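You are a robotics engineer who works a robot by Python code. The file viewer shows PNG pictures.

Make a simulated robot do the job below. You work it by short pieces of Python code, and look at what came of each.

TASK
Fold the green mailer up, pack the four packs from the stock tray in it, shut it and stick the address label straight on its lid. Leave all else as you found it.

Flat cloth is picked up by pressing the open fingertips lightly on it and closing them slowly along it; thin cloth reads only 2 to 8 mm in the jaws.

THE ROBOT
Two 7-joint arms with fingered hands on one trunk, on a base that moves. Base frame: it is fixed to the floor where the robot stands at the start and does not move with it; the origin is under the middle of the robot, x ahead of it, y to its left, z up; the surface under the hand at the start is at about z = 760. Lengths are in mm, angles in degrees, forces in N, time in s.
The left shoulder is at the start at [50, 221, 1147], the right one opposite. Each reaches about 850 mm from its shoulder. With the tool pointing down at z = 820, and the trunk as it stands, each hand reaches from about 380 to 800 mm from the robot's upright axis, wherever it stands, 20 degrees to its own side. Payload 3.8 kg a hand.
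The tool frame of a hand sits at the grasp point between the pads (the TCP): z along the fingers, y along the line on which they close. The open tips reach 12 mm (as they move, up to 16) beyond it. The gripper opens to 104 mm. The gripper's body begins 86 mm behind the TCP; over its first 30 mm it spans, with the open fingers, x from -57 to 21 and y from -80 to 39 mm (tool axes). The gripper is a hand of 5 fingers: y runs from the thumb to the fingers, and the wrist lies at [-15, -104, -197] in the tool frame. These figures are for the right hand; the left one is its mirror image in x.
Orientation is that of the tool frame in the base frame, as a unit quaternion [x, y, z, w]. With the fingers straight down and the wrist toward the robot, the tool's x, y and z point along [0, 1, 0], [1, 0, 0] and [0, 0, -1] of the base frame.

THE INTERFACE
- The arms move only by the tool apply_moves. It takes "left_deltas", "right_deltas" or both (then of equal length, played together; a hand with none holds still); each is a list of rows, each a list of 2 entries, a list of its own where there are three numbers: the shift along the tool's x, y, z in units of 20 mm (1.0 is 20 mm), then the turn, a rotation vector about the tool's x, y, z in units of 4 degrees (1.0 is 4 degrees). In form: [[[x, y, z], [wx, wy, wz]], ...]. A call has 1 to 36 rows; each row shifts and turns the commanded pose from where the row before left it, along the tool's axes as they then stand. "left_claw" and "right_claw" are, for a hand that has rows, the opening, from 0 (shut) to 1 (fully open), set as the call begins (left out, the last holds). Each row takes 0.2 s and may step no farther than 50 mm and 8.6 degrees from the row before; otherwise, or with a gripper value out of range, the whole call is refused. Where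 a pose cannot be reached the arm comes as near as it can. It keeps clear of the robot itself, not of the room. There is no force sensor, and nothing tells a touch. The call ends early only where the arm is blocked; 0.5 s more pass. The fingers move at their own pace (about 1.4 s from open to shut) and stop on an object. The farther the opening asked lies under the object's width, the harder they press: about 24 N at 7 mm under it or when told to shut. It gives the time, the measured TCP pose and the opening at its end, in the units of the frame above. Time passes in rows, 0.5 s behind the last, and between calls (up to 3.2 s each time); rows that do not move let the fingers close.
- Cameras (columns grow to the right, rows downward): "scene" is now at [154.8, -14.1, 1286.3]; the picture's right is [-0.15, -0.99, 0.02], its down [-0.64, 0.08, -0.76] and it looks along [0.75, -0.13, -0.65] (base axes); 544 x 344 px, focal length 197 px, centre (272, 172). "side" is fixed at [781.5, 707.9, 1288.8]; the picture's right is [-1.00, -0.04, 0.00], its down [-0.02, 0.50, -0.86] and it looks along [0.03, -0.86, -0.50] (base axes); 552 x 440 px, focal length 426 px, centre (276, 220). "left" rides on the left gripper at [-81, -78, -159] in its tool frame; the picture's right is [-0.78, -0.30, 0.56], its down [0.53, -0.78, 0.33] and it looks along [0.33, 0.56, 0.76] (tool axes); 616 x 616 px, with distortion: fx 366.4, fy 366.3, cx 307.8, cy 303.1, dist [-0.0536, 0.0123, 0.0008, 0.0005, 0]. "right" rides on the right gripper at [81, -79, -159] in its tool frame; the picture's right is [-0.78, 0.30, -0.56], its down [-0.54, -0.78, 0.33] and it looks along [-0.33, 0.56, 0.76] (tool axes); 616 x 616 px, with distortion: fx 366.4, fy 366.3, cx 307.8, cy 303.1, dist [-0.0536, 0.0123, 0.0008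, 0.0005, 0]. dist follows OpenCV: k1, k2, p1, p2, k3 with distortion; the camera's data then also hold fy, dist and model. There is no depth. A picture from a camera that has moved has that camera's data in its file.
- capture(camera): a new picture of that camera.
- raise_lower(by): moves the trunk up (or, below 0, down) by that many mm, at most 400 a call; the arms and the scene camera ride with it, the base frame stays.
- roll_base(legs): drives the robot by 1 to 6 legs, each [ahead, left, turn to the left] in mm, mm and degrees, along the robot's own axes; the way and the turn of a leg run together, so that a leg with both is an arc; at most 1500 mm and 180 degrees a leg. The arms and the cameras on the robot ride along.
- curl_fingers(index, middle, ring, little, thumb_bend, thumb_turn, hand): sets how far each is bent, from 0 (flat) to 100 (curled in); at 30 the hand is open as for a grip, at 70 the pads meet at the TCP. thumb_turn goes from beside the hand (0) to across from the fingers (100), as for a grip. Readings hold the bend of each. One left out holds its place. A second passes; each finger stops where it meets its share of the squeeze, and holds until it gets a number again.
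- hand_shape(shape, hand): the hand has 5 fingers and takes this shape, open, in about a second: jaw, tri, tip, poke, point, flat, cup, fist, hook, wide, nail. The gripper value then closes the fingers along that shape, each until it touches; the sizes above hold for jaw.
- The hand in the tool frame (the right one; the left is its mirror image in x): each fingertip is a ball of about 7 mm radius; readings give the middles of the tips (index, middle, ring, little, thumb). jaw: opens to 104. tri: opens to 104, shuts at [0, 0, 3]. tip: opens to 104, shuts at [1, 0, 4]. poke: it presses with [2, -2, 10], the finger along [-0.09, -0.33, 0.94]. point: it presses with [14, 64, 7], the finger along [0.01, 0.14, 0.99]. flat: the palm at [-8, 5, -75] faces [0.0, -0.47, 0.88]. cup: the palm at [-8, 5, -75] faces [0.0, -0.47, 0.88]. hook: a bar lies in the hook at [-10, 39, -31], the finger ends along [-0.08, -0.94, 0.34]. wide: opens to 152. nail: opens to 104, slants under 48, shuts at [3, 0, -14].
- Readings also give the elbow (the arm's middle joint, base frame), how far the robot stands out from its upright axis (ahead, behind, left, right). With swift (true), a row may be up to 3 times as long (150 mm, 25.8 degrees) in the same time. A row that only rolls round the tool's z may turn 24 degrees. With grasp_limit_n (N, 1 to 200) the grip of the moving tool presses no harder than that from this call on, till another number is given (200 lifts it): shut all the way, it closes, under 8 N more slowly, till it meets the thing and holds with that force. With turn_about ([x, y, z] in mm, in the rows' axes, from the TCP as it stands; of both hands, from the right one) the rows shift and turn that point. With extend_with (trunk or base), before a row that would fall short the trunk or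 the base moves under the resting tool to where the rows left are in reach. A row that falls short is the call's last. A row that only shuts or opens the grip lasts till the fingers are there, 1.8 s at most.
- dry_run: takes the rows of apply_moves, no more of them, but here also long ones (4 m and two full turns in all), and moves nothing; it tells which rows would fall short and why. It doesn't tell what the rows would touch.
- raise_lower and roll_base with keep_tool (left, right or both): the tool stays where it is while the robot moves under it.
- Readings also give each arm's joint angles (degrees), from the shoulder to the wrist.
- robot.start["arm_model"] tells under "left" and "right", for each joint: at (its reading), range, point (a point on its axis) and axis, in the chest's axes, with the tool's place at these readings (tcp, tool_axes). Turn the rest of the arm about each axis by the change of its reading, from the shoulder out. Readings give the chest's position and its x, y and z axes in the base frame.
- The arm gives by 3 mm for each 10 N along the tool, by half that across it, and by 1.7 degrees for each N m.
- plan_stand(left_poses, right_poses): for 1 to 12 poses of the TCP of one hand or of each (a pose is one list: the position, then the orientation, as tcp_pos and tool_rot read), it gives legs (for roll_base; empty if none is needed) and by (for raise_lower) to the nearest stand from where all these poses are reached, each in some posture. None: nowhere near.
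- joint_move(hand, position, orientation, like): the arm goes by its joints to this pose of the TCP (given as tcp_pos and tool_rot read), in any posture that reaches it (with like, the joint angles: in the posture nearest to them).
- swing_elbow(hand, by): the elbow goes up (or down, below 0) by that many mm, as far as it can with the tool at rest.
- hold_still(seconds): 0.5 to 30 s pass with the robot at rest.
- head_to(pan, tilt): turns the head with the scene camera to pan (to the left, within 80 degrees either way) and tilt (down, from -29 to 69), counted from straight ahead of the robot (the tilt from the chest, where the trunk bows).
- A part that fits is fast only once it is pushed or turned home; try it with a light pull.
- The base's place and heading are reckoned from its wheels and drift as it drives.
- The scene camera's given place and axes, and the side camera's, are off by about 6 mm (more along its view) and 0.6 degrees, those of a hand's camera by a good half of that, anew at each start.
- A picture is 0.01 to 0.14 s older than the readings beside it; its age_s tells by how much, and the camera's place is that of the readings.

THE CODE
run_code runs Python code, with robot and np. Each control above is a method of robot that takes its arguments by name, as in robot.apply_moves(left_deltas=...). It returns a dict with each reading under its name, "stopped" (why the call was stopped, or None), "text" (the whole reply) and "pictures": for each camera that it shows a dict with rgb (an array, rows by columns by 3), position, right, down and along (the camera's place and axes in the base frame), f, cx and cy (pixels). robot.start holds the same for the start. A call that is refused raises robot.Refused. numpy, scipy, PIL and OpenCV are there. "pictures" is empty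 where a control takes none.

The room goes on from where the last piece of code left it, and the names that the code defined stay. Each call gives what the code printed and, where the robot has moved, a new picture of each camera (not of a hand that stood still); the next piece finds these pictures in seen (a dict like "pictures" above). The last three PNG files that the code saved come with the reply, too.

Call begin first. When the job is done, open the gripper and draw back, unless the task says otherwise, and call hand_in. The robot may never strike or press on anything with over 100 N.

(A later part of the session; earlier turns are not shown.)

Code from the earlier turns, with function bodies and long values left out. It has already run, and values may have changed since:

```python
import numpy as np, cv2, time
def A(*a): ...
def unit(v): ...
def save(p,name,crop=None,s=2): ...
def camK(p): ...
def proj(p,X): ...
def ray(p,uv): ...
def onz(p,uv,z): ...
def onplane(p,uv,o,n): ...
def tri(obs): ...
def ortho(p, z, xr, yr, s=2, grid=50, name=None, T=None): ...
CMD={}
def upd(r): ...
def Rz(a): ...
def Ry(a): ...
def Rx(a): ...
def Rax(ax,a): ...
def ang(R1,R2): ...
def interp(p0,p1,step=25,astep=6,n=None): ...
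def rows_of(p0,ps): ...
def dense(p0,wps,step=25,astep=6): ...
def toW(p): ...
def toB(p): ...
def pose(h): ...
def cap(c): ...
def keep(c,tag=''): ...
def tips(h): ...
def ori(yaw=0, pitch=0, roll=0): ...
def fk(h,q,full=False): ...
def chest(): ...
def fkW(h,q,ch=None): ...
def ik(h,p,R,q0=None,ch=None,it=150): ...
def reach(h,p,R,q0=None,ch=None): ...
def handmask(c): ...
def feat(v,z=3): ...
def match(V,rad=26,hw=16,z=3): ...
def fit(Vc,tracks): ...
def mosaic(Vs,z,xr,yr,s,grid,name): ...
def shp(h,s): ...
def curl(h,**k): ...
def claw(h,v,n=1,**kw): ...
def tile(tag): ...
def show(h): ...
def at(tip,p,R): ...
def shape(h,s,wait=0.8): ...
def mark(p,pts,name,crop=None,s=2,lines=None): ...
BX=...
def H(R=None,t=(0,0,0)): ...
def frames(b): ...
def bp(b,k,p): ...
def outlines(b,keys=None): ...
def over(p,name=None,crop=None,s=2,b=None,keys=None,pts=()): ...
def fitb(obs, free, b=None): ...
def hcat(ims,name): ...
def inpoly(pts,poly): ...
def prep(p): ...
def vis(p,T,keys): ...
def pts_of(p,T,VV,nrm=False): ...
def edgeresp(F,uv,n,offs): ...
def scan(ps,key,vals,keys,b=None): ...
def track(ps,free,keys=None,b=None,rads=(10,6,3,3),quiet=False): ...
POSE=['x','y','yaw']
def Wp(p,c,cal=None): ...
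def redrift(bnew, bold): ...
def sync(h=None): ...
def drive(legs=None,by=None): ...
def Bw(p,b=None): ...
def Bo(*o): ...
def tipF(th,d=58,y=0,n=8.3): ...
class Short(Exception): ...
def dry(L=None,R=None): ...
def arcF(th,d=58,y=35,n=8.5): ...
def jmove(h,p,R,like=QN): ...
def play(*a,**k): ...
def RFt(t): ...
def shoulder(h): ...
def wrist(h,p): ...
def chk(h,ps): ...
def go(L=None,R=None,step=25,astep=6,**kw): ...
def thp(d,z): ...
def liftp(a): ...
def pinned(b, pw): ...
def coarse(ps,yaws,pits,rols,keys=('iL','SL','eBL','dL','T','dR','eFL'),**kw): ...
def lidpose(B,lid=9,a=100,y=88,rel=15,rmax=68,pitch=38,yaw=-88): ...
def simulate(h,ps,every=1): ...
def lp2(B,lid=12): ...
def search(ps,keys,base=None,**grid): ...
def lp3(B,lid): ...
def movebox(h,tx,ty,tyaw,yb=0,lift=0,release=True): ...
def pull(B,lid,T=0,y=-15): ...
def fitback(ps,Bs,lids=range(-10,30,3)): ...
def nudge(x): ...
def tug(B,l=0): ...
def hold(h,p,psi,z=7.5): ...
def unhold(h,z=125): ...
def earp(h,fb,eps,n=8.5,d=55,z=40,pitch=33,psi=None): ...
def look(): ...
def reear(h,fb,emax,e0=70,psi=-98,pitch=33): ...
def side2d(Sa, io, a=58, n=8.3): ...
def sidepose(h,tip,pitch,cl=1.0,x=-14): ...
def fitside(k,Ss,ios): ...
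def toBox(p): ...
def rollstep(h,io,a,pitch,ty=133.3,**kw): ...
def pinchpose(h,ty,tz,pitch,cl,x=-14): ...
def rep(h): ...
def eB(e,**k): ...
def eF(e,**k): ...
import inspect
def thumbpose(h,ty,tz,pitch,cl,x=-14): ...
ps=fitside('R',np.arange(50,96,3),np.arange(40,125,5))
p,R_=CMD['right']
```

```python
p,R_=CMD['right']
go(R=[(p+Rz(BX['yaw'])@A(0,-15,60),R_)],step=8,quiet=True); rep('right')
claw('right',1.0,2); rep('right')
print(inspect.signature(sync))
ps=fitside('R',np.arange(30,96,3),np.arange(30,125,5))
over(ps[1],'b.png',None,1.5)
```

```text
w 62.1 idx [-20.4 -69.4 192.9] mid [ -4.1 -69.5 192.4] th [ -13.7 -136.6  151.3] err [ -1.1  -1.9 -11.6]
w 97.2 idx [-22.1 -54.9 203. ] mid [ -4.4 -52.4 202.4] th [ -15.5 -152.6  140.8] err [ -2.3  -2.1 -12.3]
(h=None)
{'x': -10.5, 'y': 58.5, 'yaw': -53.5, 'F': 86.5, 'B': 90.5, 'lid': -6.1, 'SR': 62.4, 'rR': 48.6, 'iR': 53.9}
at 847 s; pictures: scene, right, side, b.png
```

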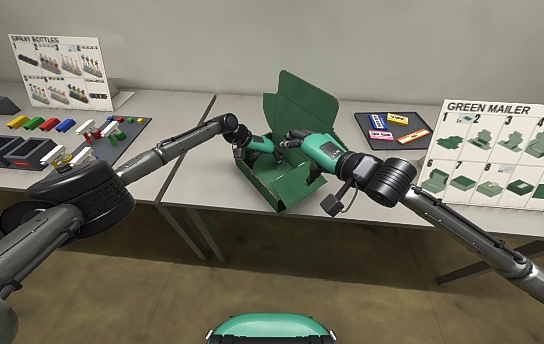

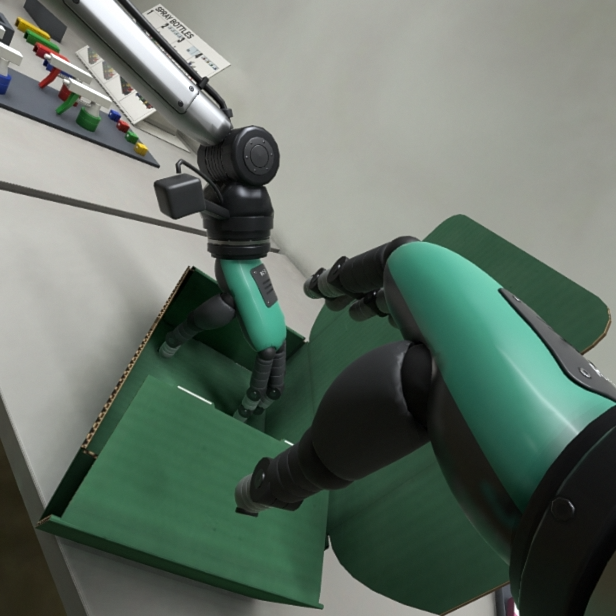

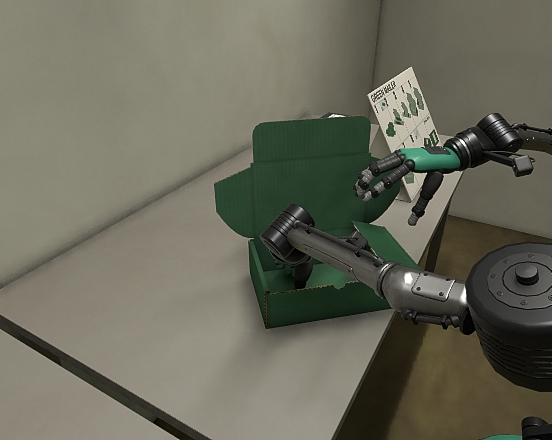

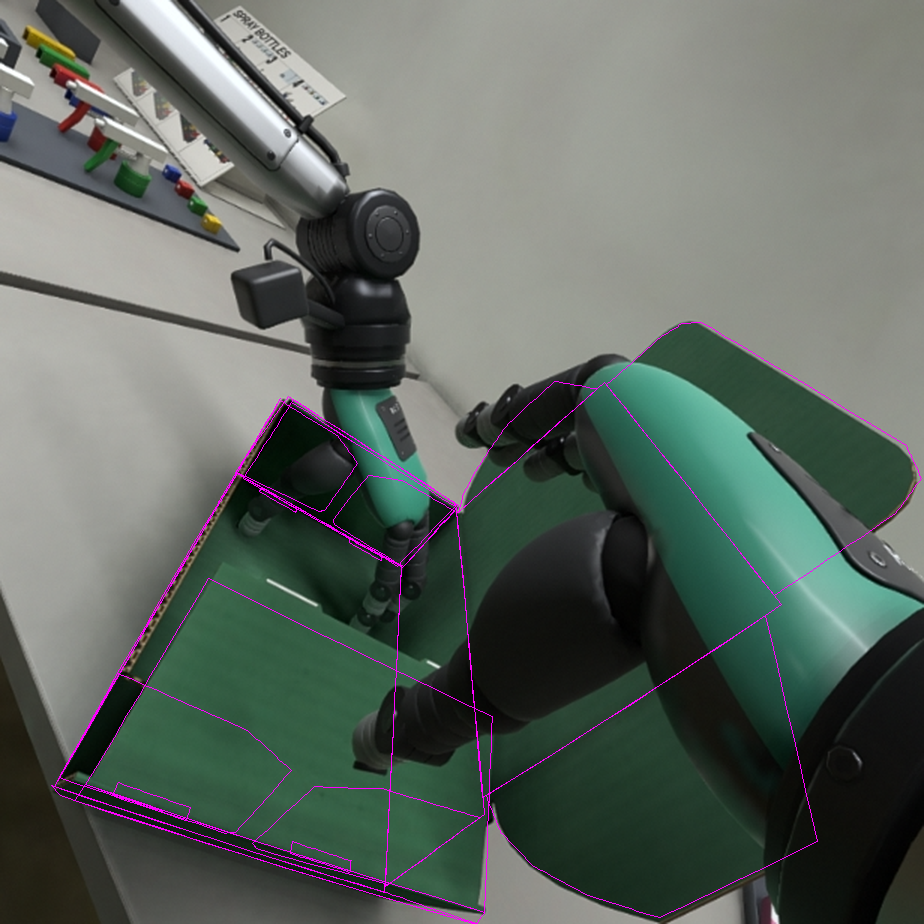

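```python
claw('right',1.0,2); sync('right'); rep('right')
BX.update(SR=62,rR=42,iR=42)
ps=look()
def bs(c): c['rR']=c['iR']=c['io']/2
search(ps,['SR','iR'],base=bs,SR=np.arange(54,72,2),io=np.arange(60,104,3))
track(ps,['SR','rR','iR'],rads=(4,3))
over(ps[1],'b.png',None,1.5); over(ps[0],'a.png',(280,170,460,340),5)
print(Rz(-BX['yaw'])@CMD['right'][1])
```

```text
w 97.2 idx [-22.2 -57.9 203. ] mid [ -4.5 -55.5 202.4] th [ -16.  -155.6  140.8] err [0. 0. 0.]
{'SR': 65.5, 'rR': 66.4, 'iR': 28.4}
[[-1.   0.   0. ]
 [ 0.   0.8  0.5]
 [-0.   0.5 -0.8]]
at 851 s; pictures: scene, side, b.png, a.png
```

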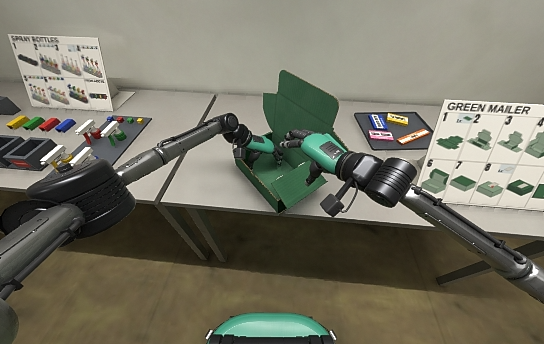

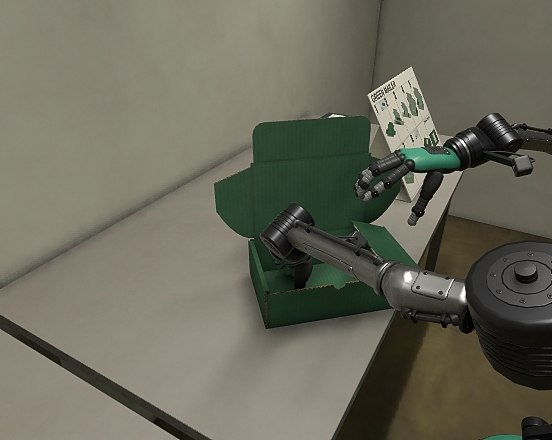

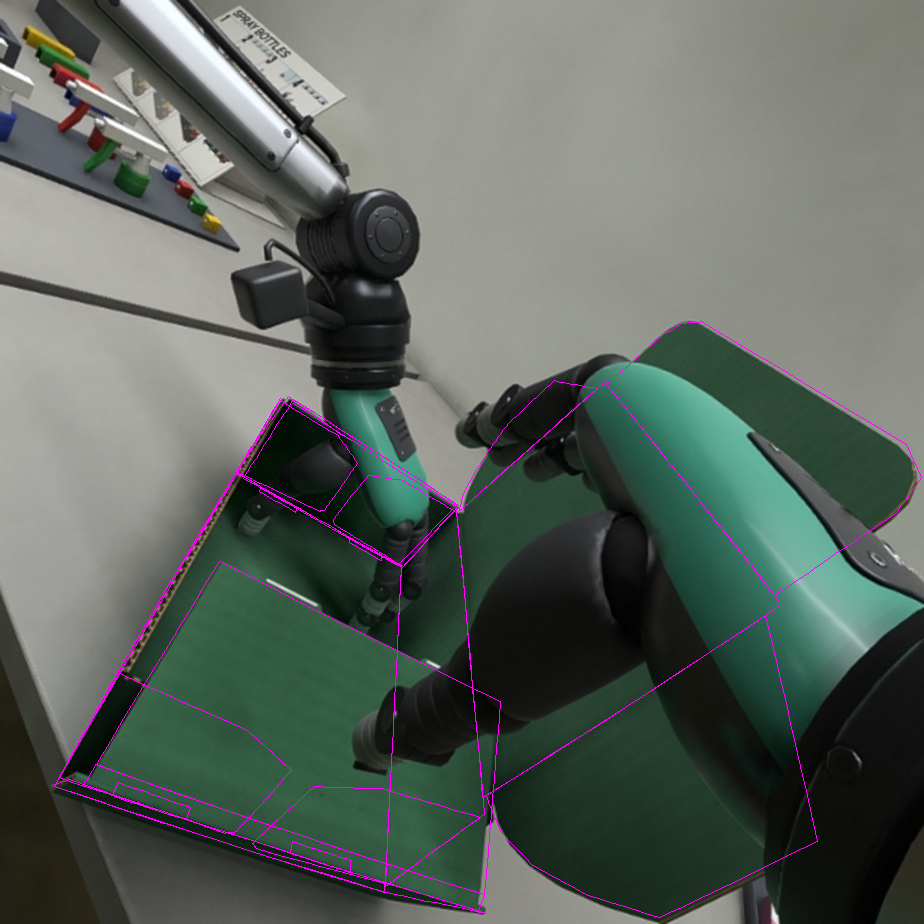

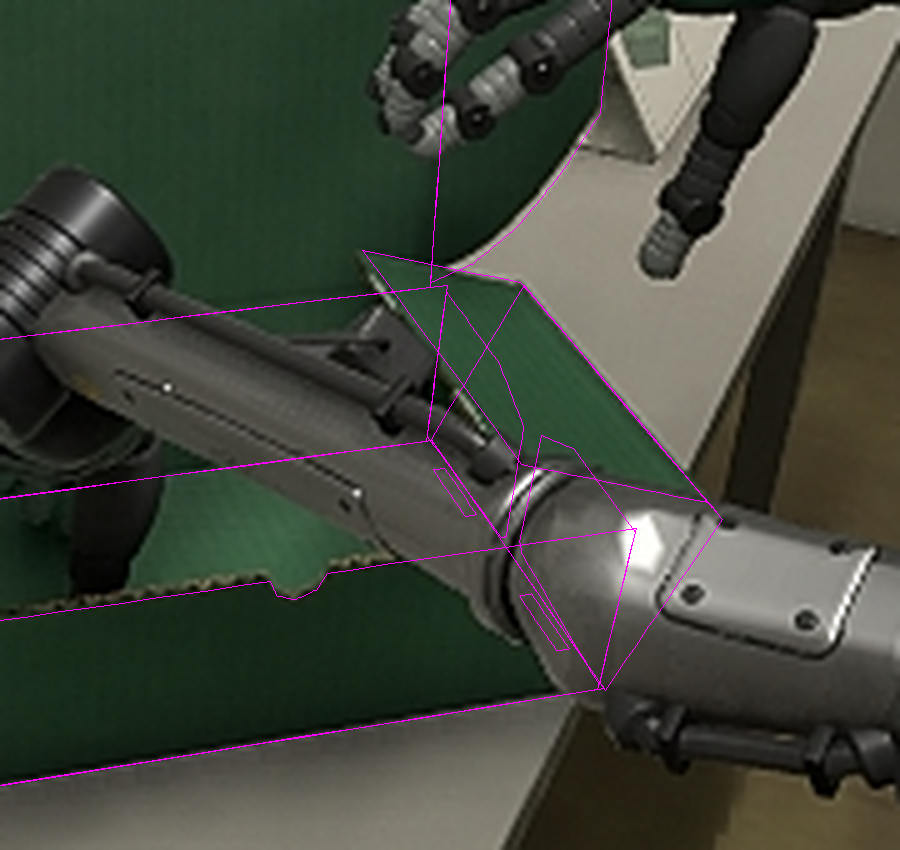

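```python
cl=0.9
go(R=[thumbpose('right',185,120,35,cl),thumbpose('right',182,56,35,cl)],rc=cl,step=15,quiet=True,grasp_limit_n=200); rep('right')
go(R=[thumbpose('right',160,48,35,cl),thumbpose('right',134,44,33,cl)],step=6,quiet=True); rep('right')
ps=fitside('R',np.arange(76,96,3),np.arange(70,125,5))
over(ps[1],'b.png',None,1.5)
```

```text
w 96.4 idx [-19.5 -95.3 114.8] mid [ -1.8 -92.6 117.3] th [ -13.1 -181.8   55.9] err [1.  0.4 0.1]
w 96.2 idx [-17.7 -46.1  99.3] mid [ -0.  -43.3 101.6] th [ -11.6 -136.3   42.5] err [ 2.7 -0.5 -0.2]
{'x': -11.4, 'y': 58.5, 'yaw': -53.5, 'F': 86.6, 'B': 89.0, 'lid': -4.1, 'SR': 86.5, 'rR': 63.1, 'iR': 34.1}
at 857 s; pictures: scene, right, side, b.png
```

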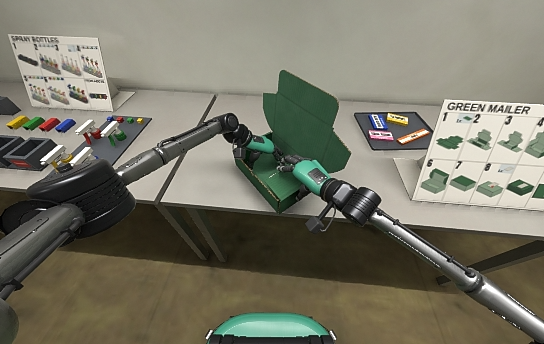

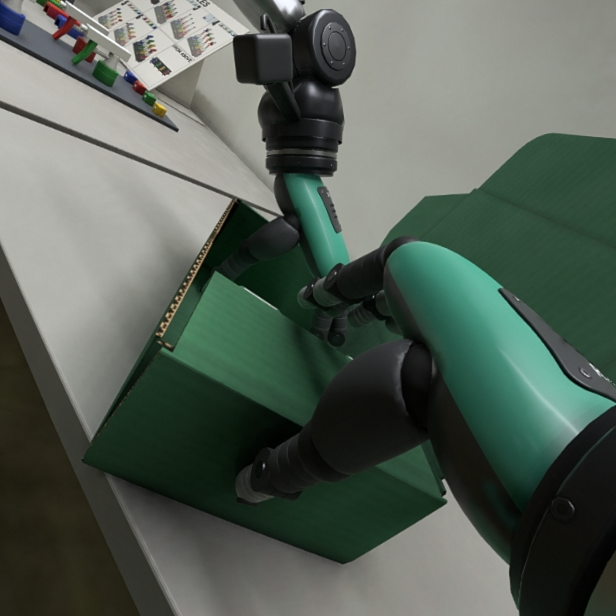

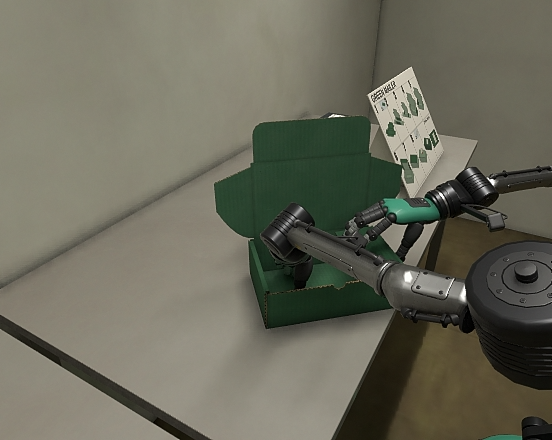

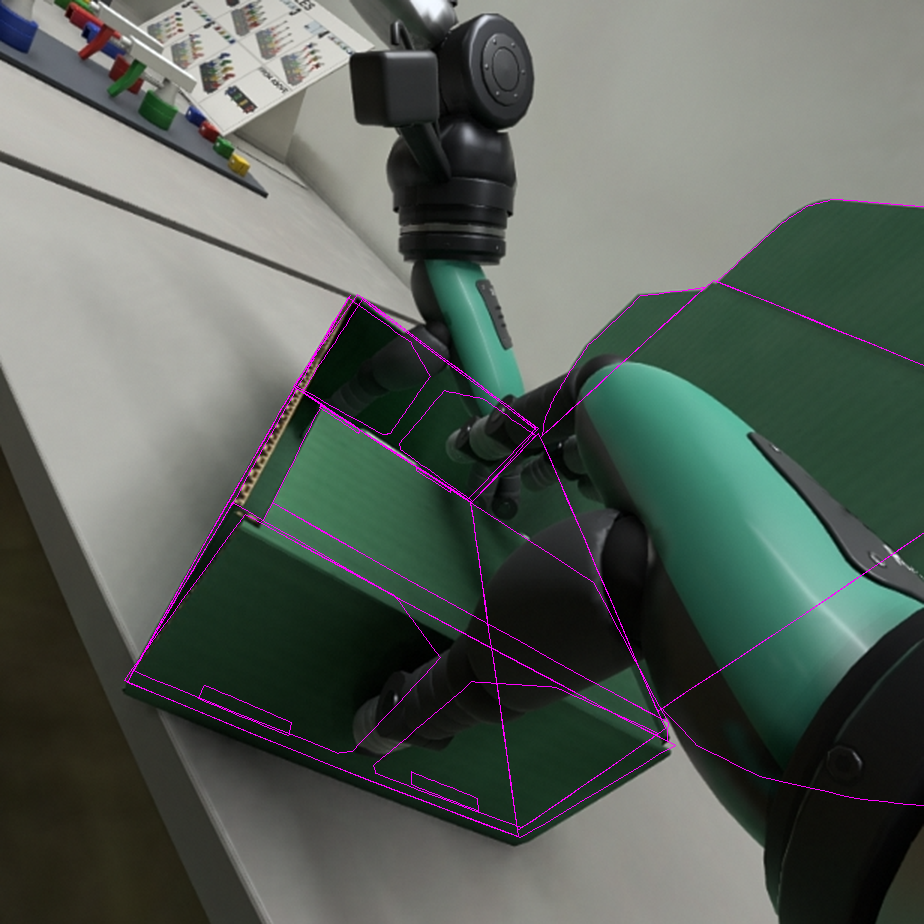

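```python
for io,a,pt in ((100,61,29),(112,62,22),(125,63,13)):
    rollstep('right',io,a,pt)
ps=fitside('R',np.arange(80,96,3),np.arange(105,145,5))
over(ps[1],'b.png',None,1.5)
```

```text
100 cl 0.69 want [58.1 82. ] mid [ -1.7 -55.5  84.5] thumb [ -12.6 -139.4   37.8] err 1.9
112 cl 0.63 want [58.6 68.4] mid [ -2.9 -53.   74.2] thumb [ -13.5 -140.5   37.3] err 3.4
125 cl 0.56 want [62.5 54. ] mid [ -3.2 -54.7  57.3] thumb [ -14.2 -141.2   35.2] err 2.0
{'x': -11.8, 'y': 57.3, 'yaw': -53.7, 'F': 86.7, 'B': 89.7, 'lid': -4.2, 'SR': 78.0, 'rR': 69.5, 'iR': 34.6}
at 861 s; pictures: scene, right, side, b.png
```

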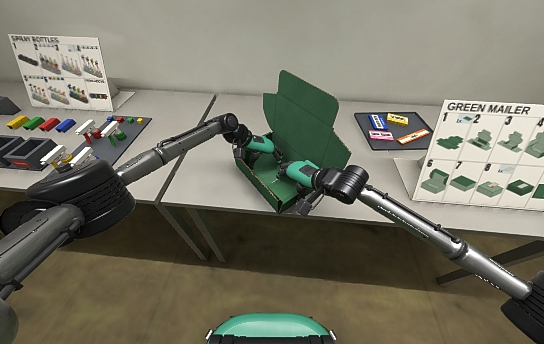

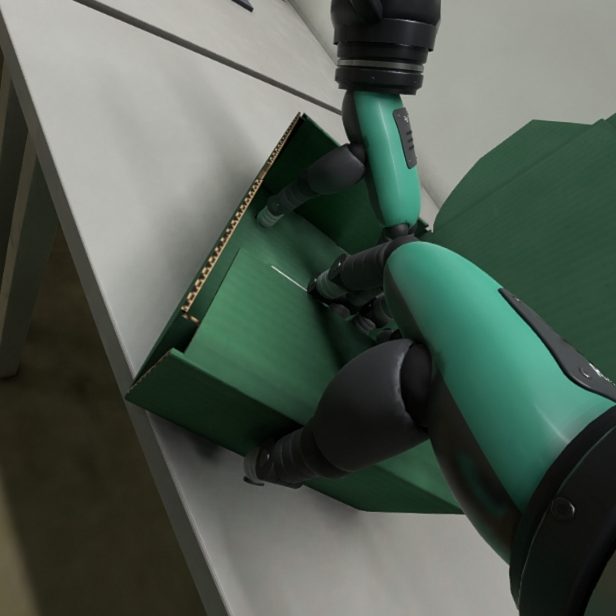

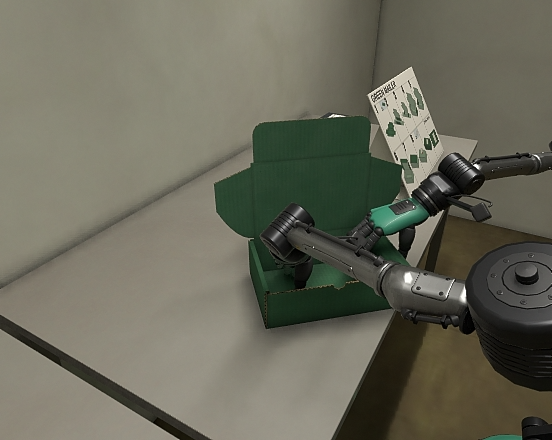

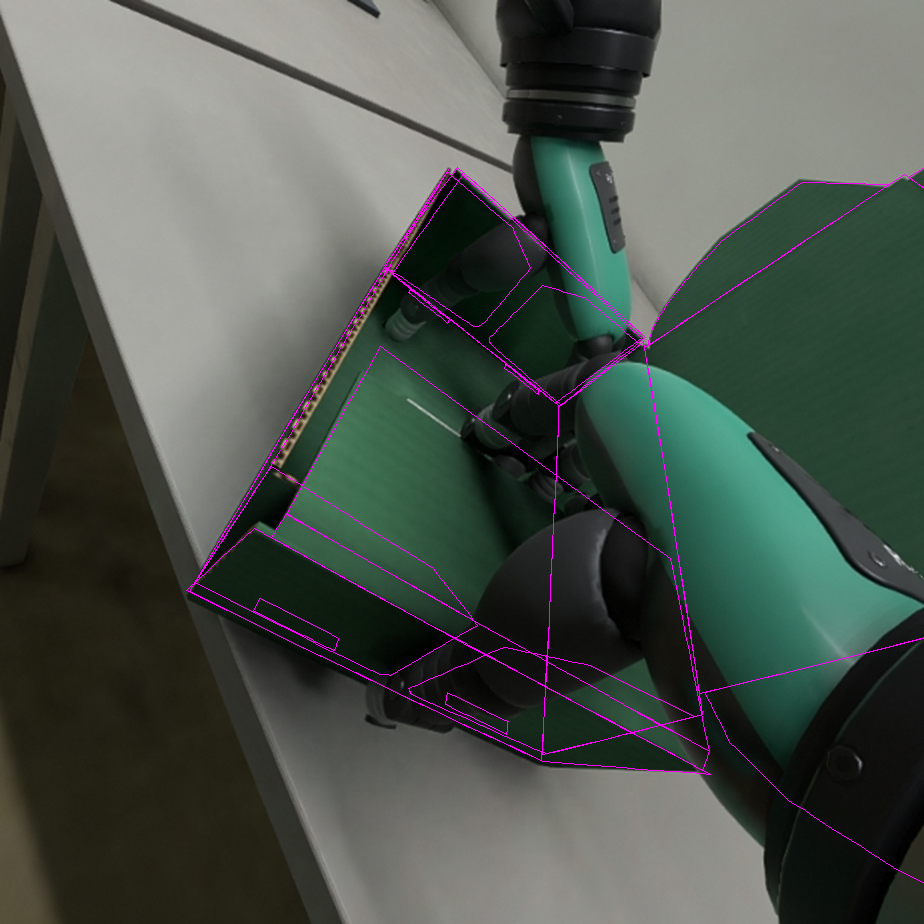

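```python
go(R=[thumbpose('right',134,46,36,0.85)],rc=0.85,step=6,astep=4,quiet=True); rep('right')
go(R=[thumbpose('right',133,50,44,0.85)],step=6,astep=4,quiet=True); rep('right')
go(R=[thumbpose('right',133,52,44,0.52)],rc=0.52,step=4,astep=4,quiet=True); claw('right',0.52,1); rep('right')
ps=fitside('R',np.arange(80,96,3),np.arange(85,125,5))
over(ps[1],'b.png',None,1.5)
```

```text
w 92.4 idx [-17.4 -50.2 103.5] mid [ -1.1 -55.1 101.2] th [ -11.7 -140.2   43.4] err [ 2.4 -0.7 -0.3]
w 89.3 idx [-18.2 -59.  117.6] mid [ -1.9 -63.5 114.6] th [ -12.5 -139.    46. ] err [ 1.6 -1.7 -1.3]
w 86.3 idx [-18.  -74.3 105.1] mid [ -0.8 -79.3 103. ] th [ -12.5 -141.7   41.6] err [ 1.8 -1.3 -0.7]
{'x': 4.5, 'y': 64.9, 'yaw': -53.7, 'F': 86.9, 'B': 87.7, 'lid': -1.3, 'SR': 93.9, 'rR': 36.4, 'iR': 65.7}
at 865 s; pictures: scene, right, left, side, b.png
```

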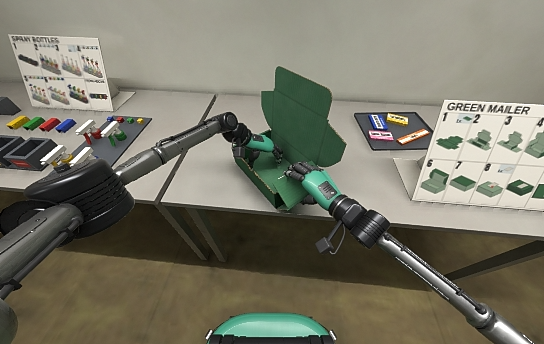

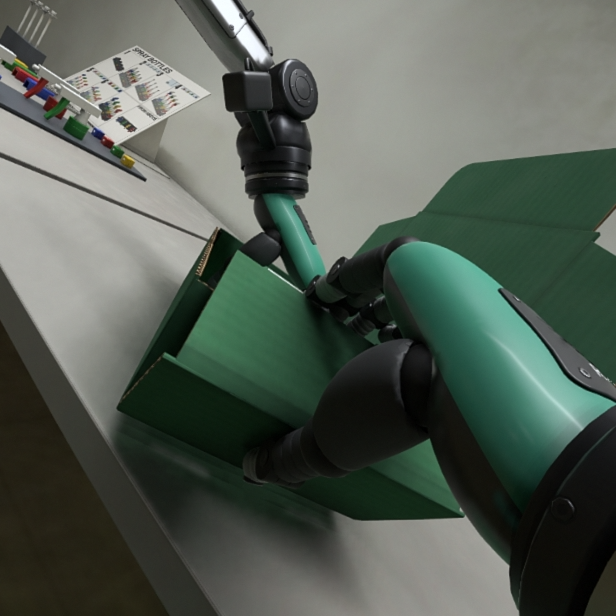

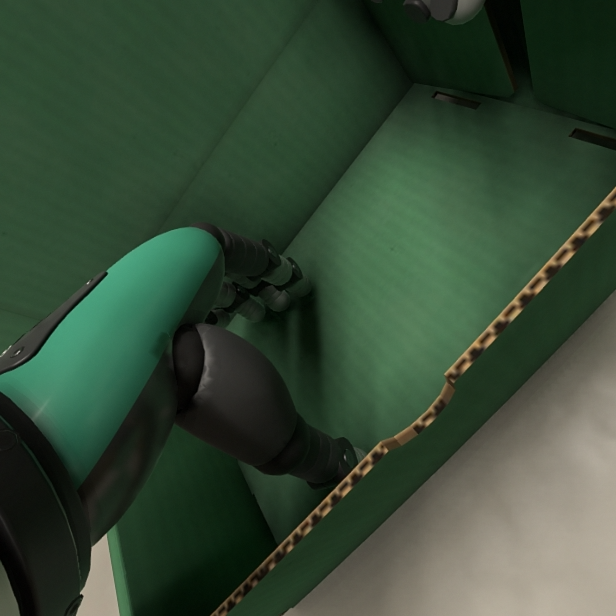

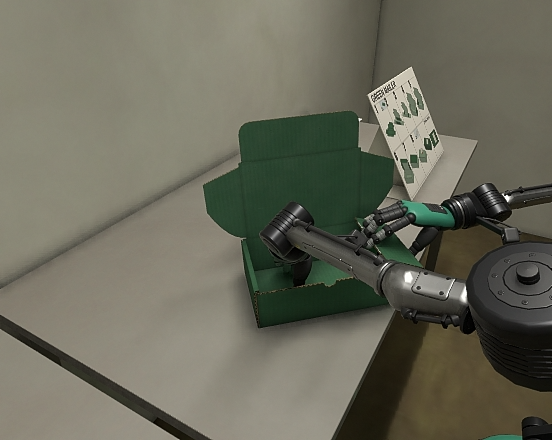

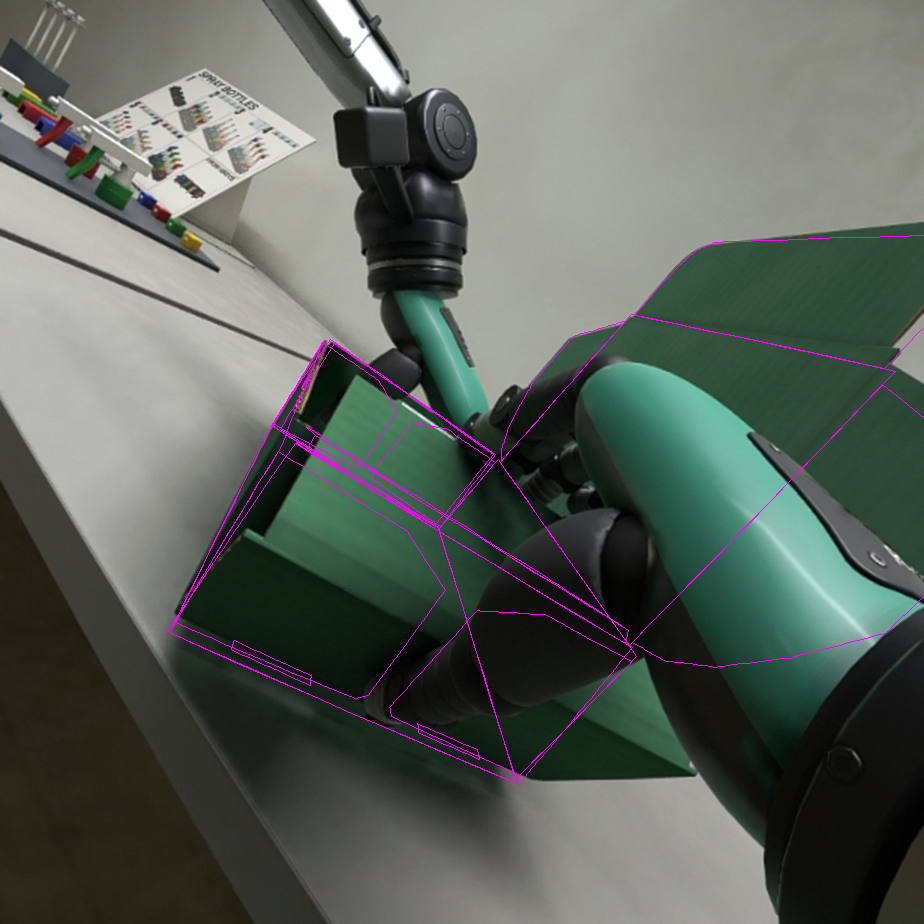

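```python
claw('right',1.0,3); rep('right')
p,R_=CMD['right']; Z=Rz(BX['yaw'])
go(R=[(p+Z@A(0,-6,12),R_),(p+Z@A(0,-25,40),R_)],step=6,quiet=True); rep('right'); rep('left')
ps=fitside('R',np.arange(45,96,3),np.arange(75,125,5))
over(ps[1],'b.png',None,1.5); over(ps[3],'c.png',None,1.5)
```

```text
w 97.9 idx [-22.5 -85.5 114.9] mid [ -5.  -83.6 116.9] th [ -16.1 -169.7   35.5] err [ 1.2 -0.6  0.8]
w 97.9 idx [ -21.9 -109.1  156.9] mid [  -4.4 -107.3  158.9] th [ -15.6 -193.4   77.5] err [1.7 0.7 2.8]
w 90.2 idx [37.9  8.8 11.6] mid [43.2 25.2 11.2] th [-58.   48.5  11.6] err [1.6 0.3 7.9]
{'x': -1.5, 'y': 61.4, 'yaw': -54.5, 'F': 86.6, 'B': 90.6, 'lid': -6.2, 'SR': 58.1, 'rR': 79.7, 'iR': 17.3}
at 874 s; pictures: scene, right, left, side, b.png, c.png
```

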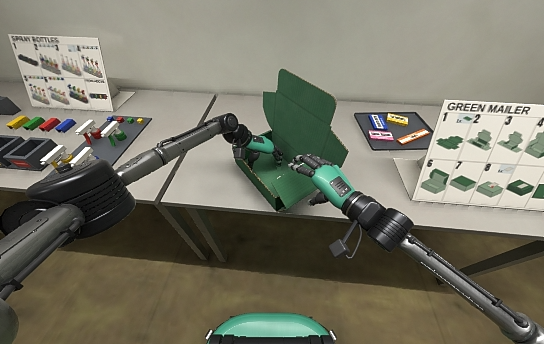

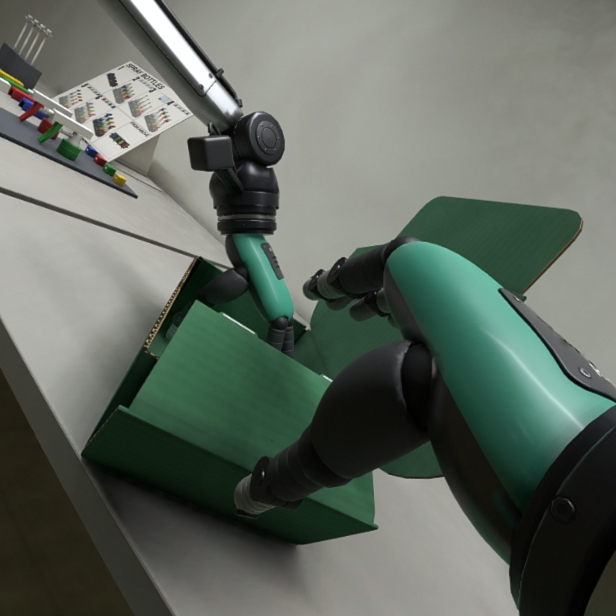

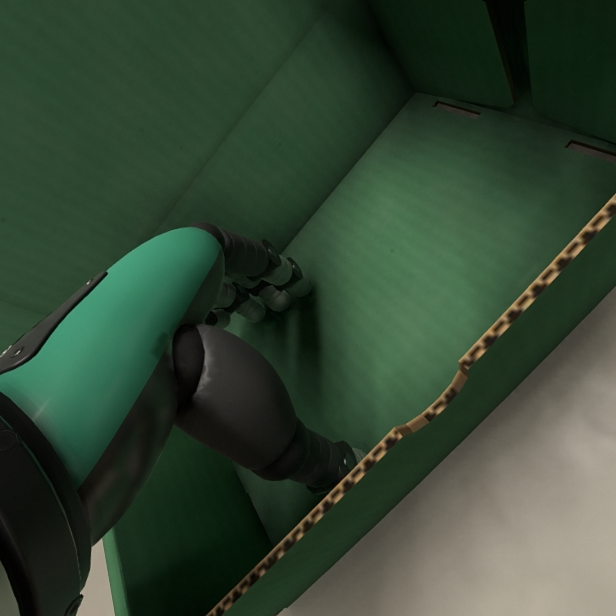

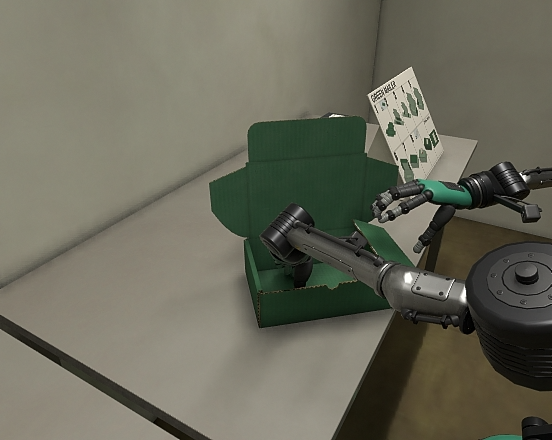

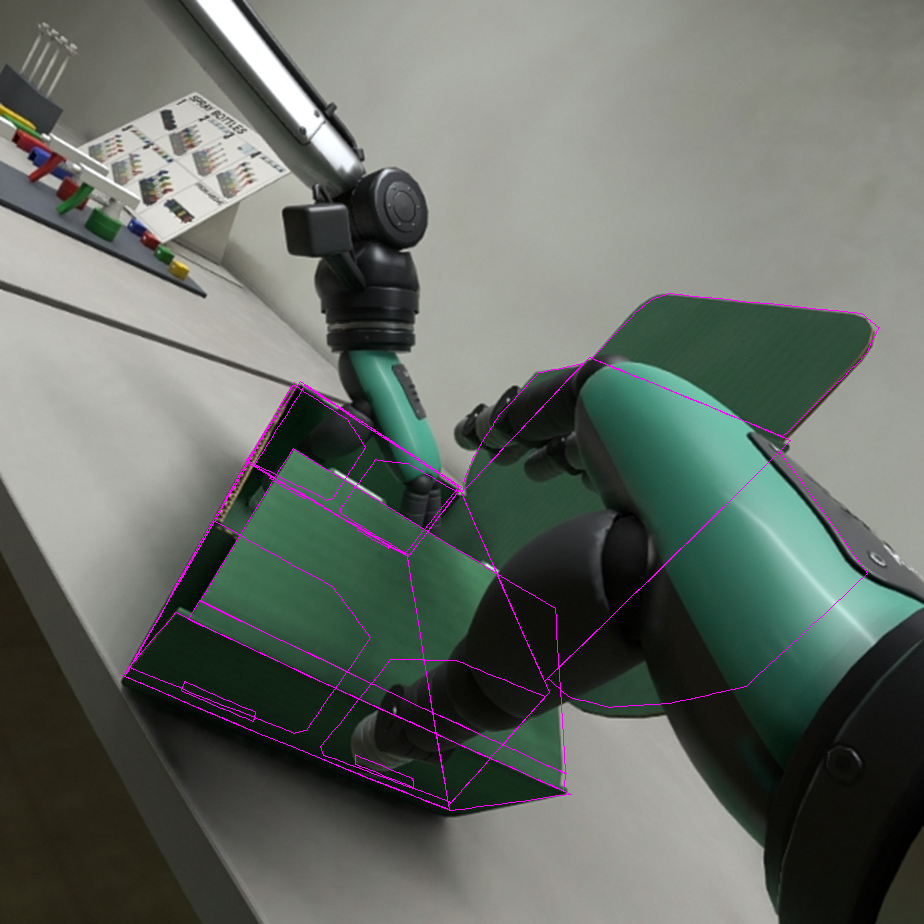

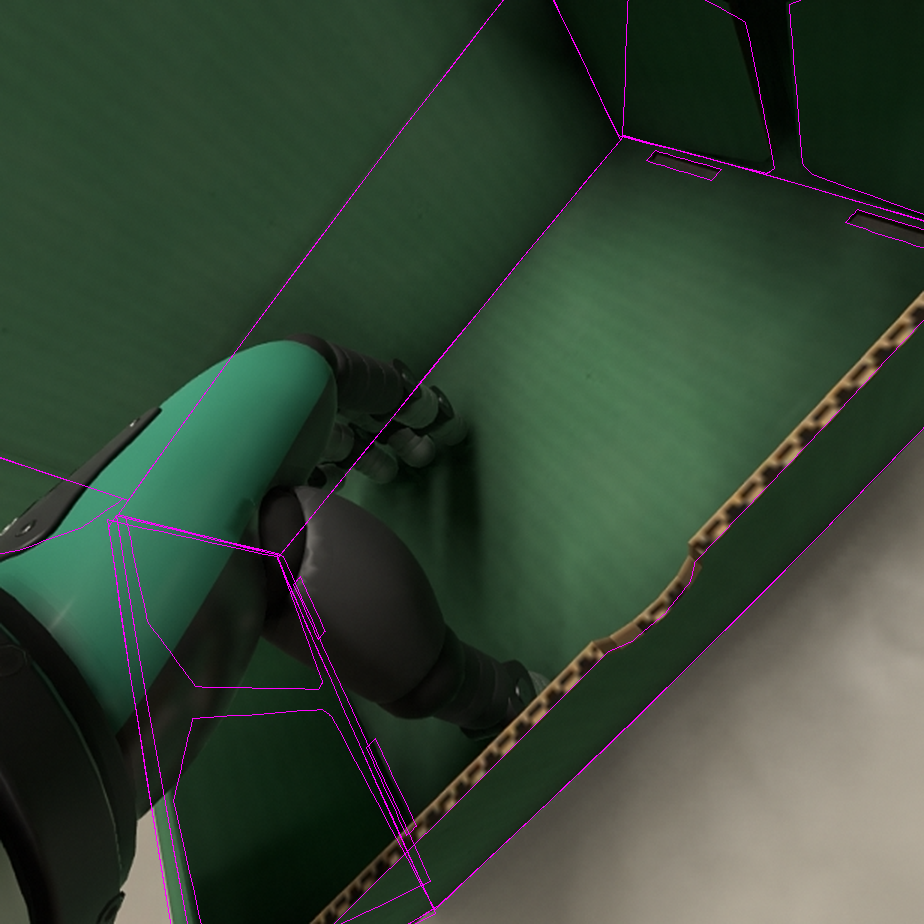

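```python
cl=0.5
go(R=[thumbpose('right',195,85,48,0.9)],step=8,quiet=True)
go(R=[thumbpose('right',190,75,48,cl)],rc=cl,step=4,quiet=True); claw('right',cl,1); rep('right')
go(R=[thumbpose('right',180,60,48,cl),thumbpose('right',150,55,46,cl),thumbpose('right',133.5,52,42,cl)],step=6,quiet=True); rep('right')
ps=fitside('R',np.arange(80,96,3),np.arange(85,125,5))
over(ps[1],'b.png',None,1.5)
```

```text
w 51.5 idx [ -18.8 -145.8  124.5] mid [  -1.3 -145.7  123.8] th [ -12.8 -191.4   74.5] err [ 1.5 -0.7  0.8]
w 52.3 idx [-20.5 -83.9  98.3] mid [ -3.  -83.9  97.6] th [ -13.7 -135.    54.1] err [-0.1 -0.1  2.4]
{'x': -2.0, 'y': 61.1, 'yaw': -54.5, 'F': 86.7, 'B': 91.6, 'lid': -7.2, 'SR': 88.2, 'rR': 86.1, 'iR': 9.8}
at 883 s; pictures: scene, right, side, b.png
```

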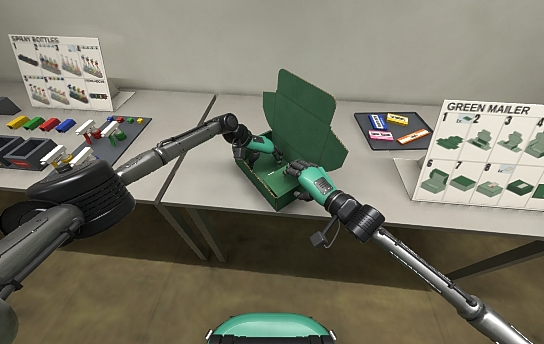

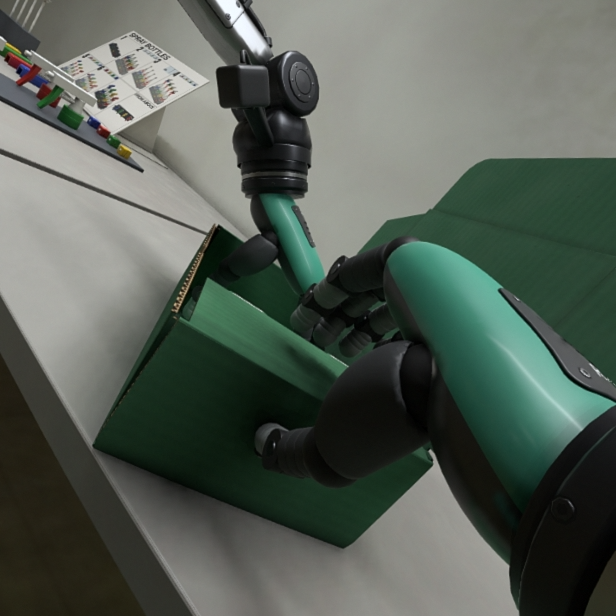

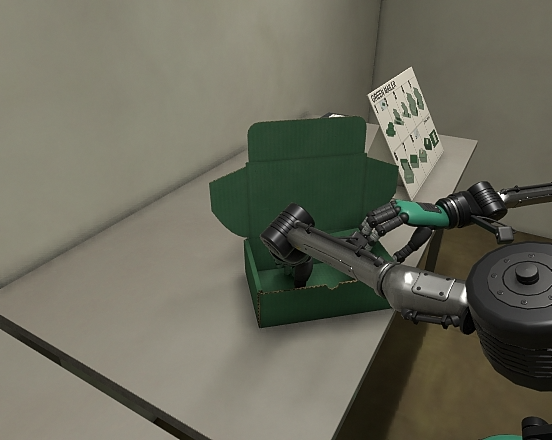

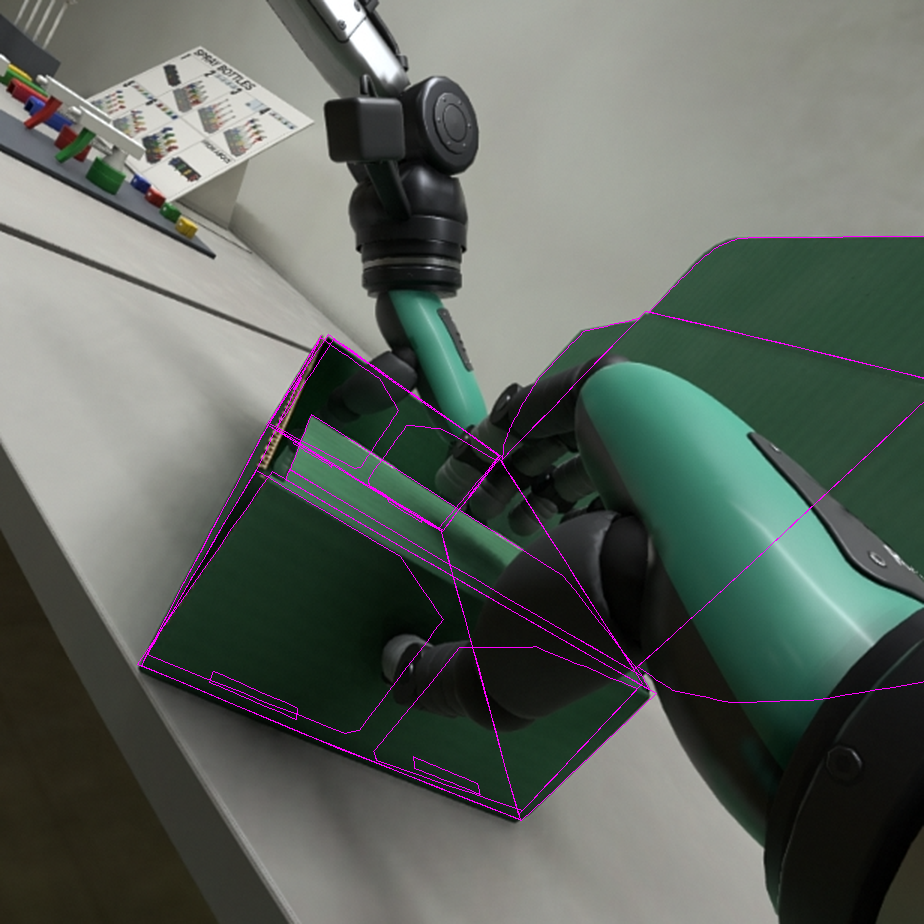

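```python
for tz,pt in ((50,33),(47,24),(45,14)):
    go(R=[thumbpose('right',133,tz,pt,cl)],step=6,astep=3,quiet=True); rep('right')
ps=fitside('R',np.arange(80,96,3),np.arange(105,145,5))
over(ps[1],'b.png',None,1.5)
```

```text
w 52.2 idx [-19.6 -76.2  85.1] mid [ -2.1 -76.3  84.4] th [ -12.8 -132.9   49.1] err [ 0.7  0.8 -0.3]
w 51.9 idx [-20.  -71.9  73.9] mid [ -2.5 -72.1  73.2] th [ -14.1 -133.9   49.3] err [0.3 0.2 0.5]
w 51.3 idx [-19.5 -68.4  62.7] mid [ -2.  -68.7  62.1] th [ -14.7 -133.7   47.2] err [0.8 0.1 2.3]
{'x': -2.0, 'y': 61.2, 'yaw': -54.7, 'F': 86.7, 'B': 90.4, 'lid': -5.7, 'SR': 86.2, 'rR': 78.0, 'iR': 44.6}
at 887 s; pictures: scene, right, side, b.png
```

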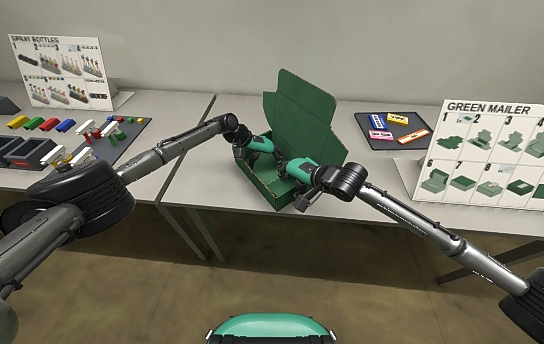

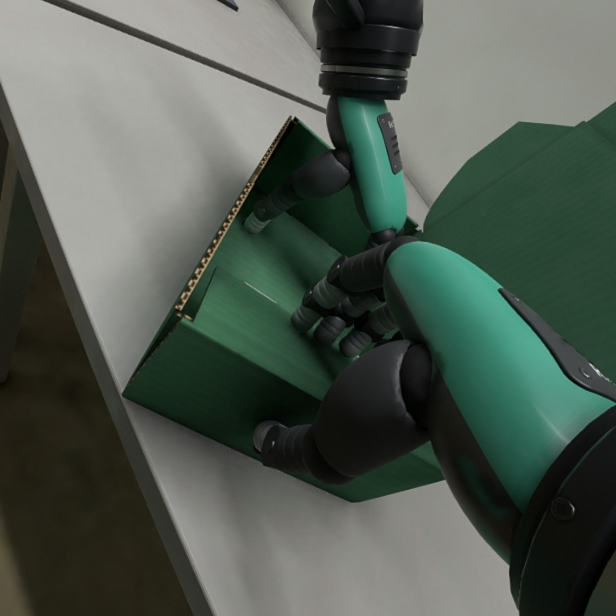

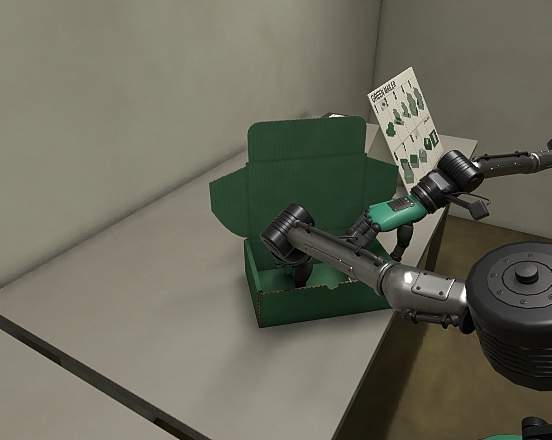

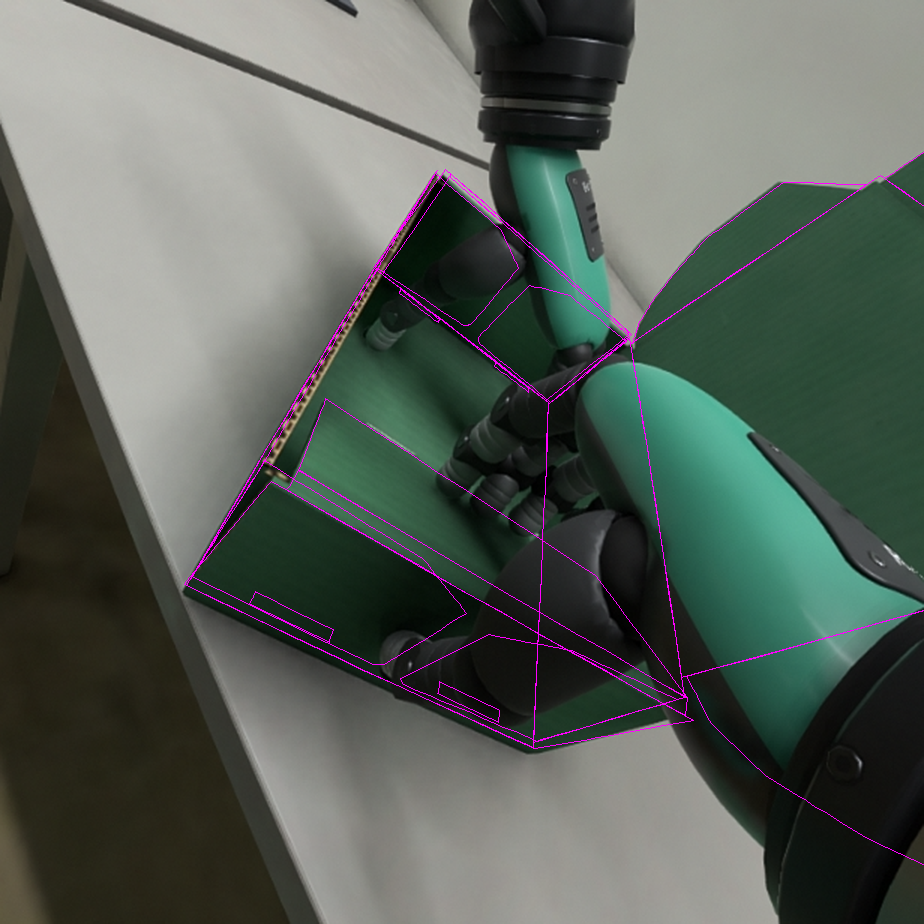

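```python
for io,a,pt in ((130,59,9),(139,60,4),(149,61,-1),(158,62,-5)):
    rollstep('right',io,a,pt,ty=133)
ps=fitside('R',np.arange(80,96,3),np.arange(135,175,4))
over(ps[1],'b.png',None,1.5); over(ps[3],'c.png',None,1.5)
```

```text
130 cl 0.49 want [68.2 51.6] mid [ -1.8 -68.   51.2] thumb [ -12.9 -134.3   43.1] err 1.1
139 cl 0.44 want [73.  42.9] mid [ -2.  -74.8  43.8] thumb [ -13.4 -131.1   39.8] err 0.9
149 cl 0.37 want [79.9 34.2] mid [ -3.3 -81.1  35.5] thumb [ -14.7 -129.4   37.9] err 1.9
158 cl 0.30 want [87.4 27.4] mid [ -2.1 -87.4  30.5] thumb [ -14.4 -124.7   34.5] err 3.2
{'x': 2.6, 'y': 64.6, 'yaw': -55.1, 'F': 86.5, 'B': 90.5, 'lid': -5.4, 'SR': 87.4, 'rR': 159.6, 'iR': -1.6}
at 891 s; pictures: scene, right, side, b.png, c.png
```

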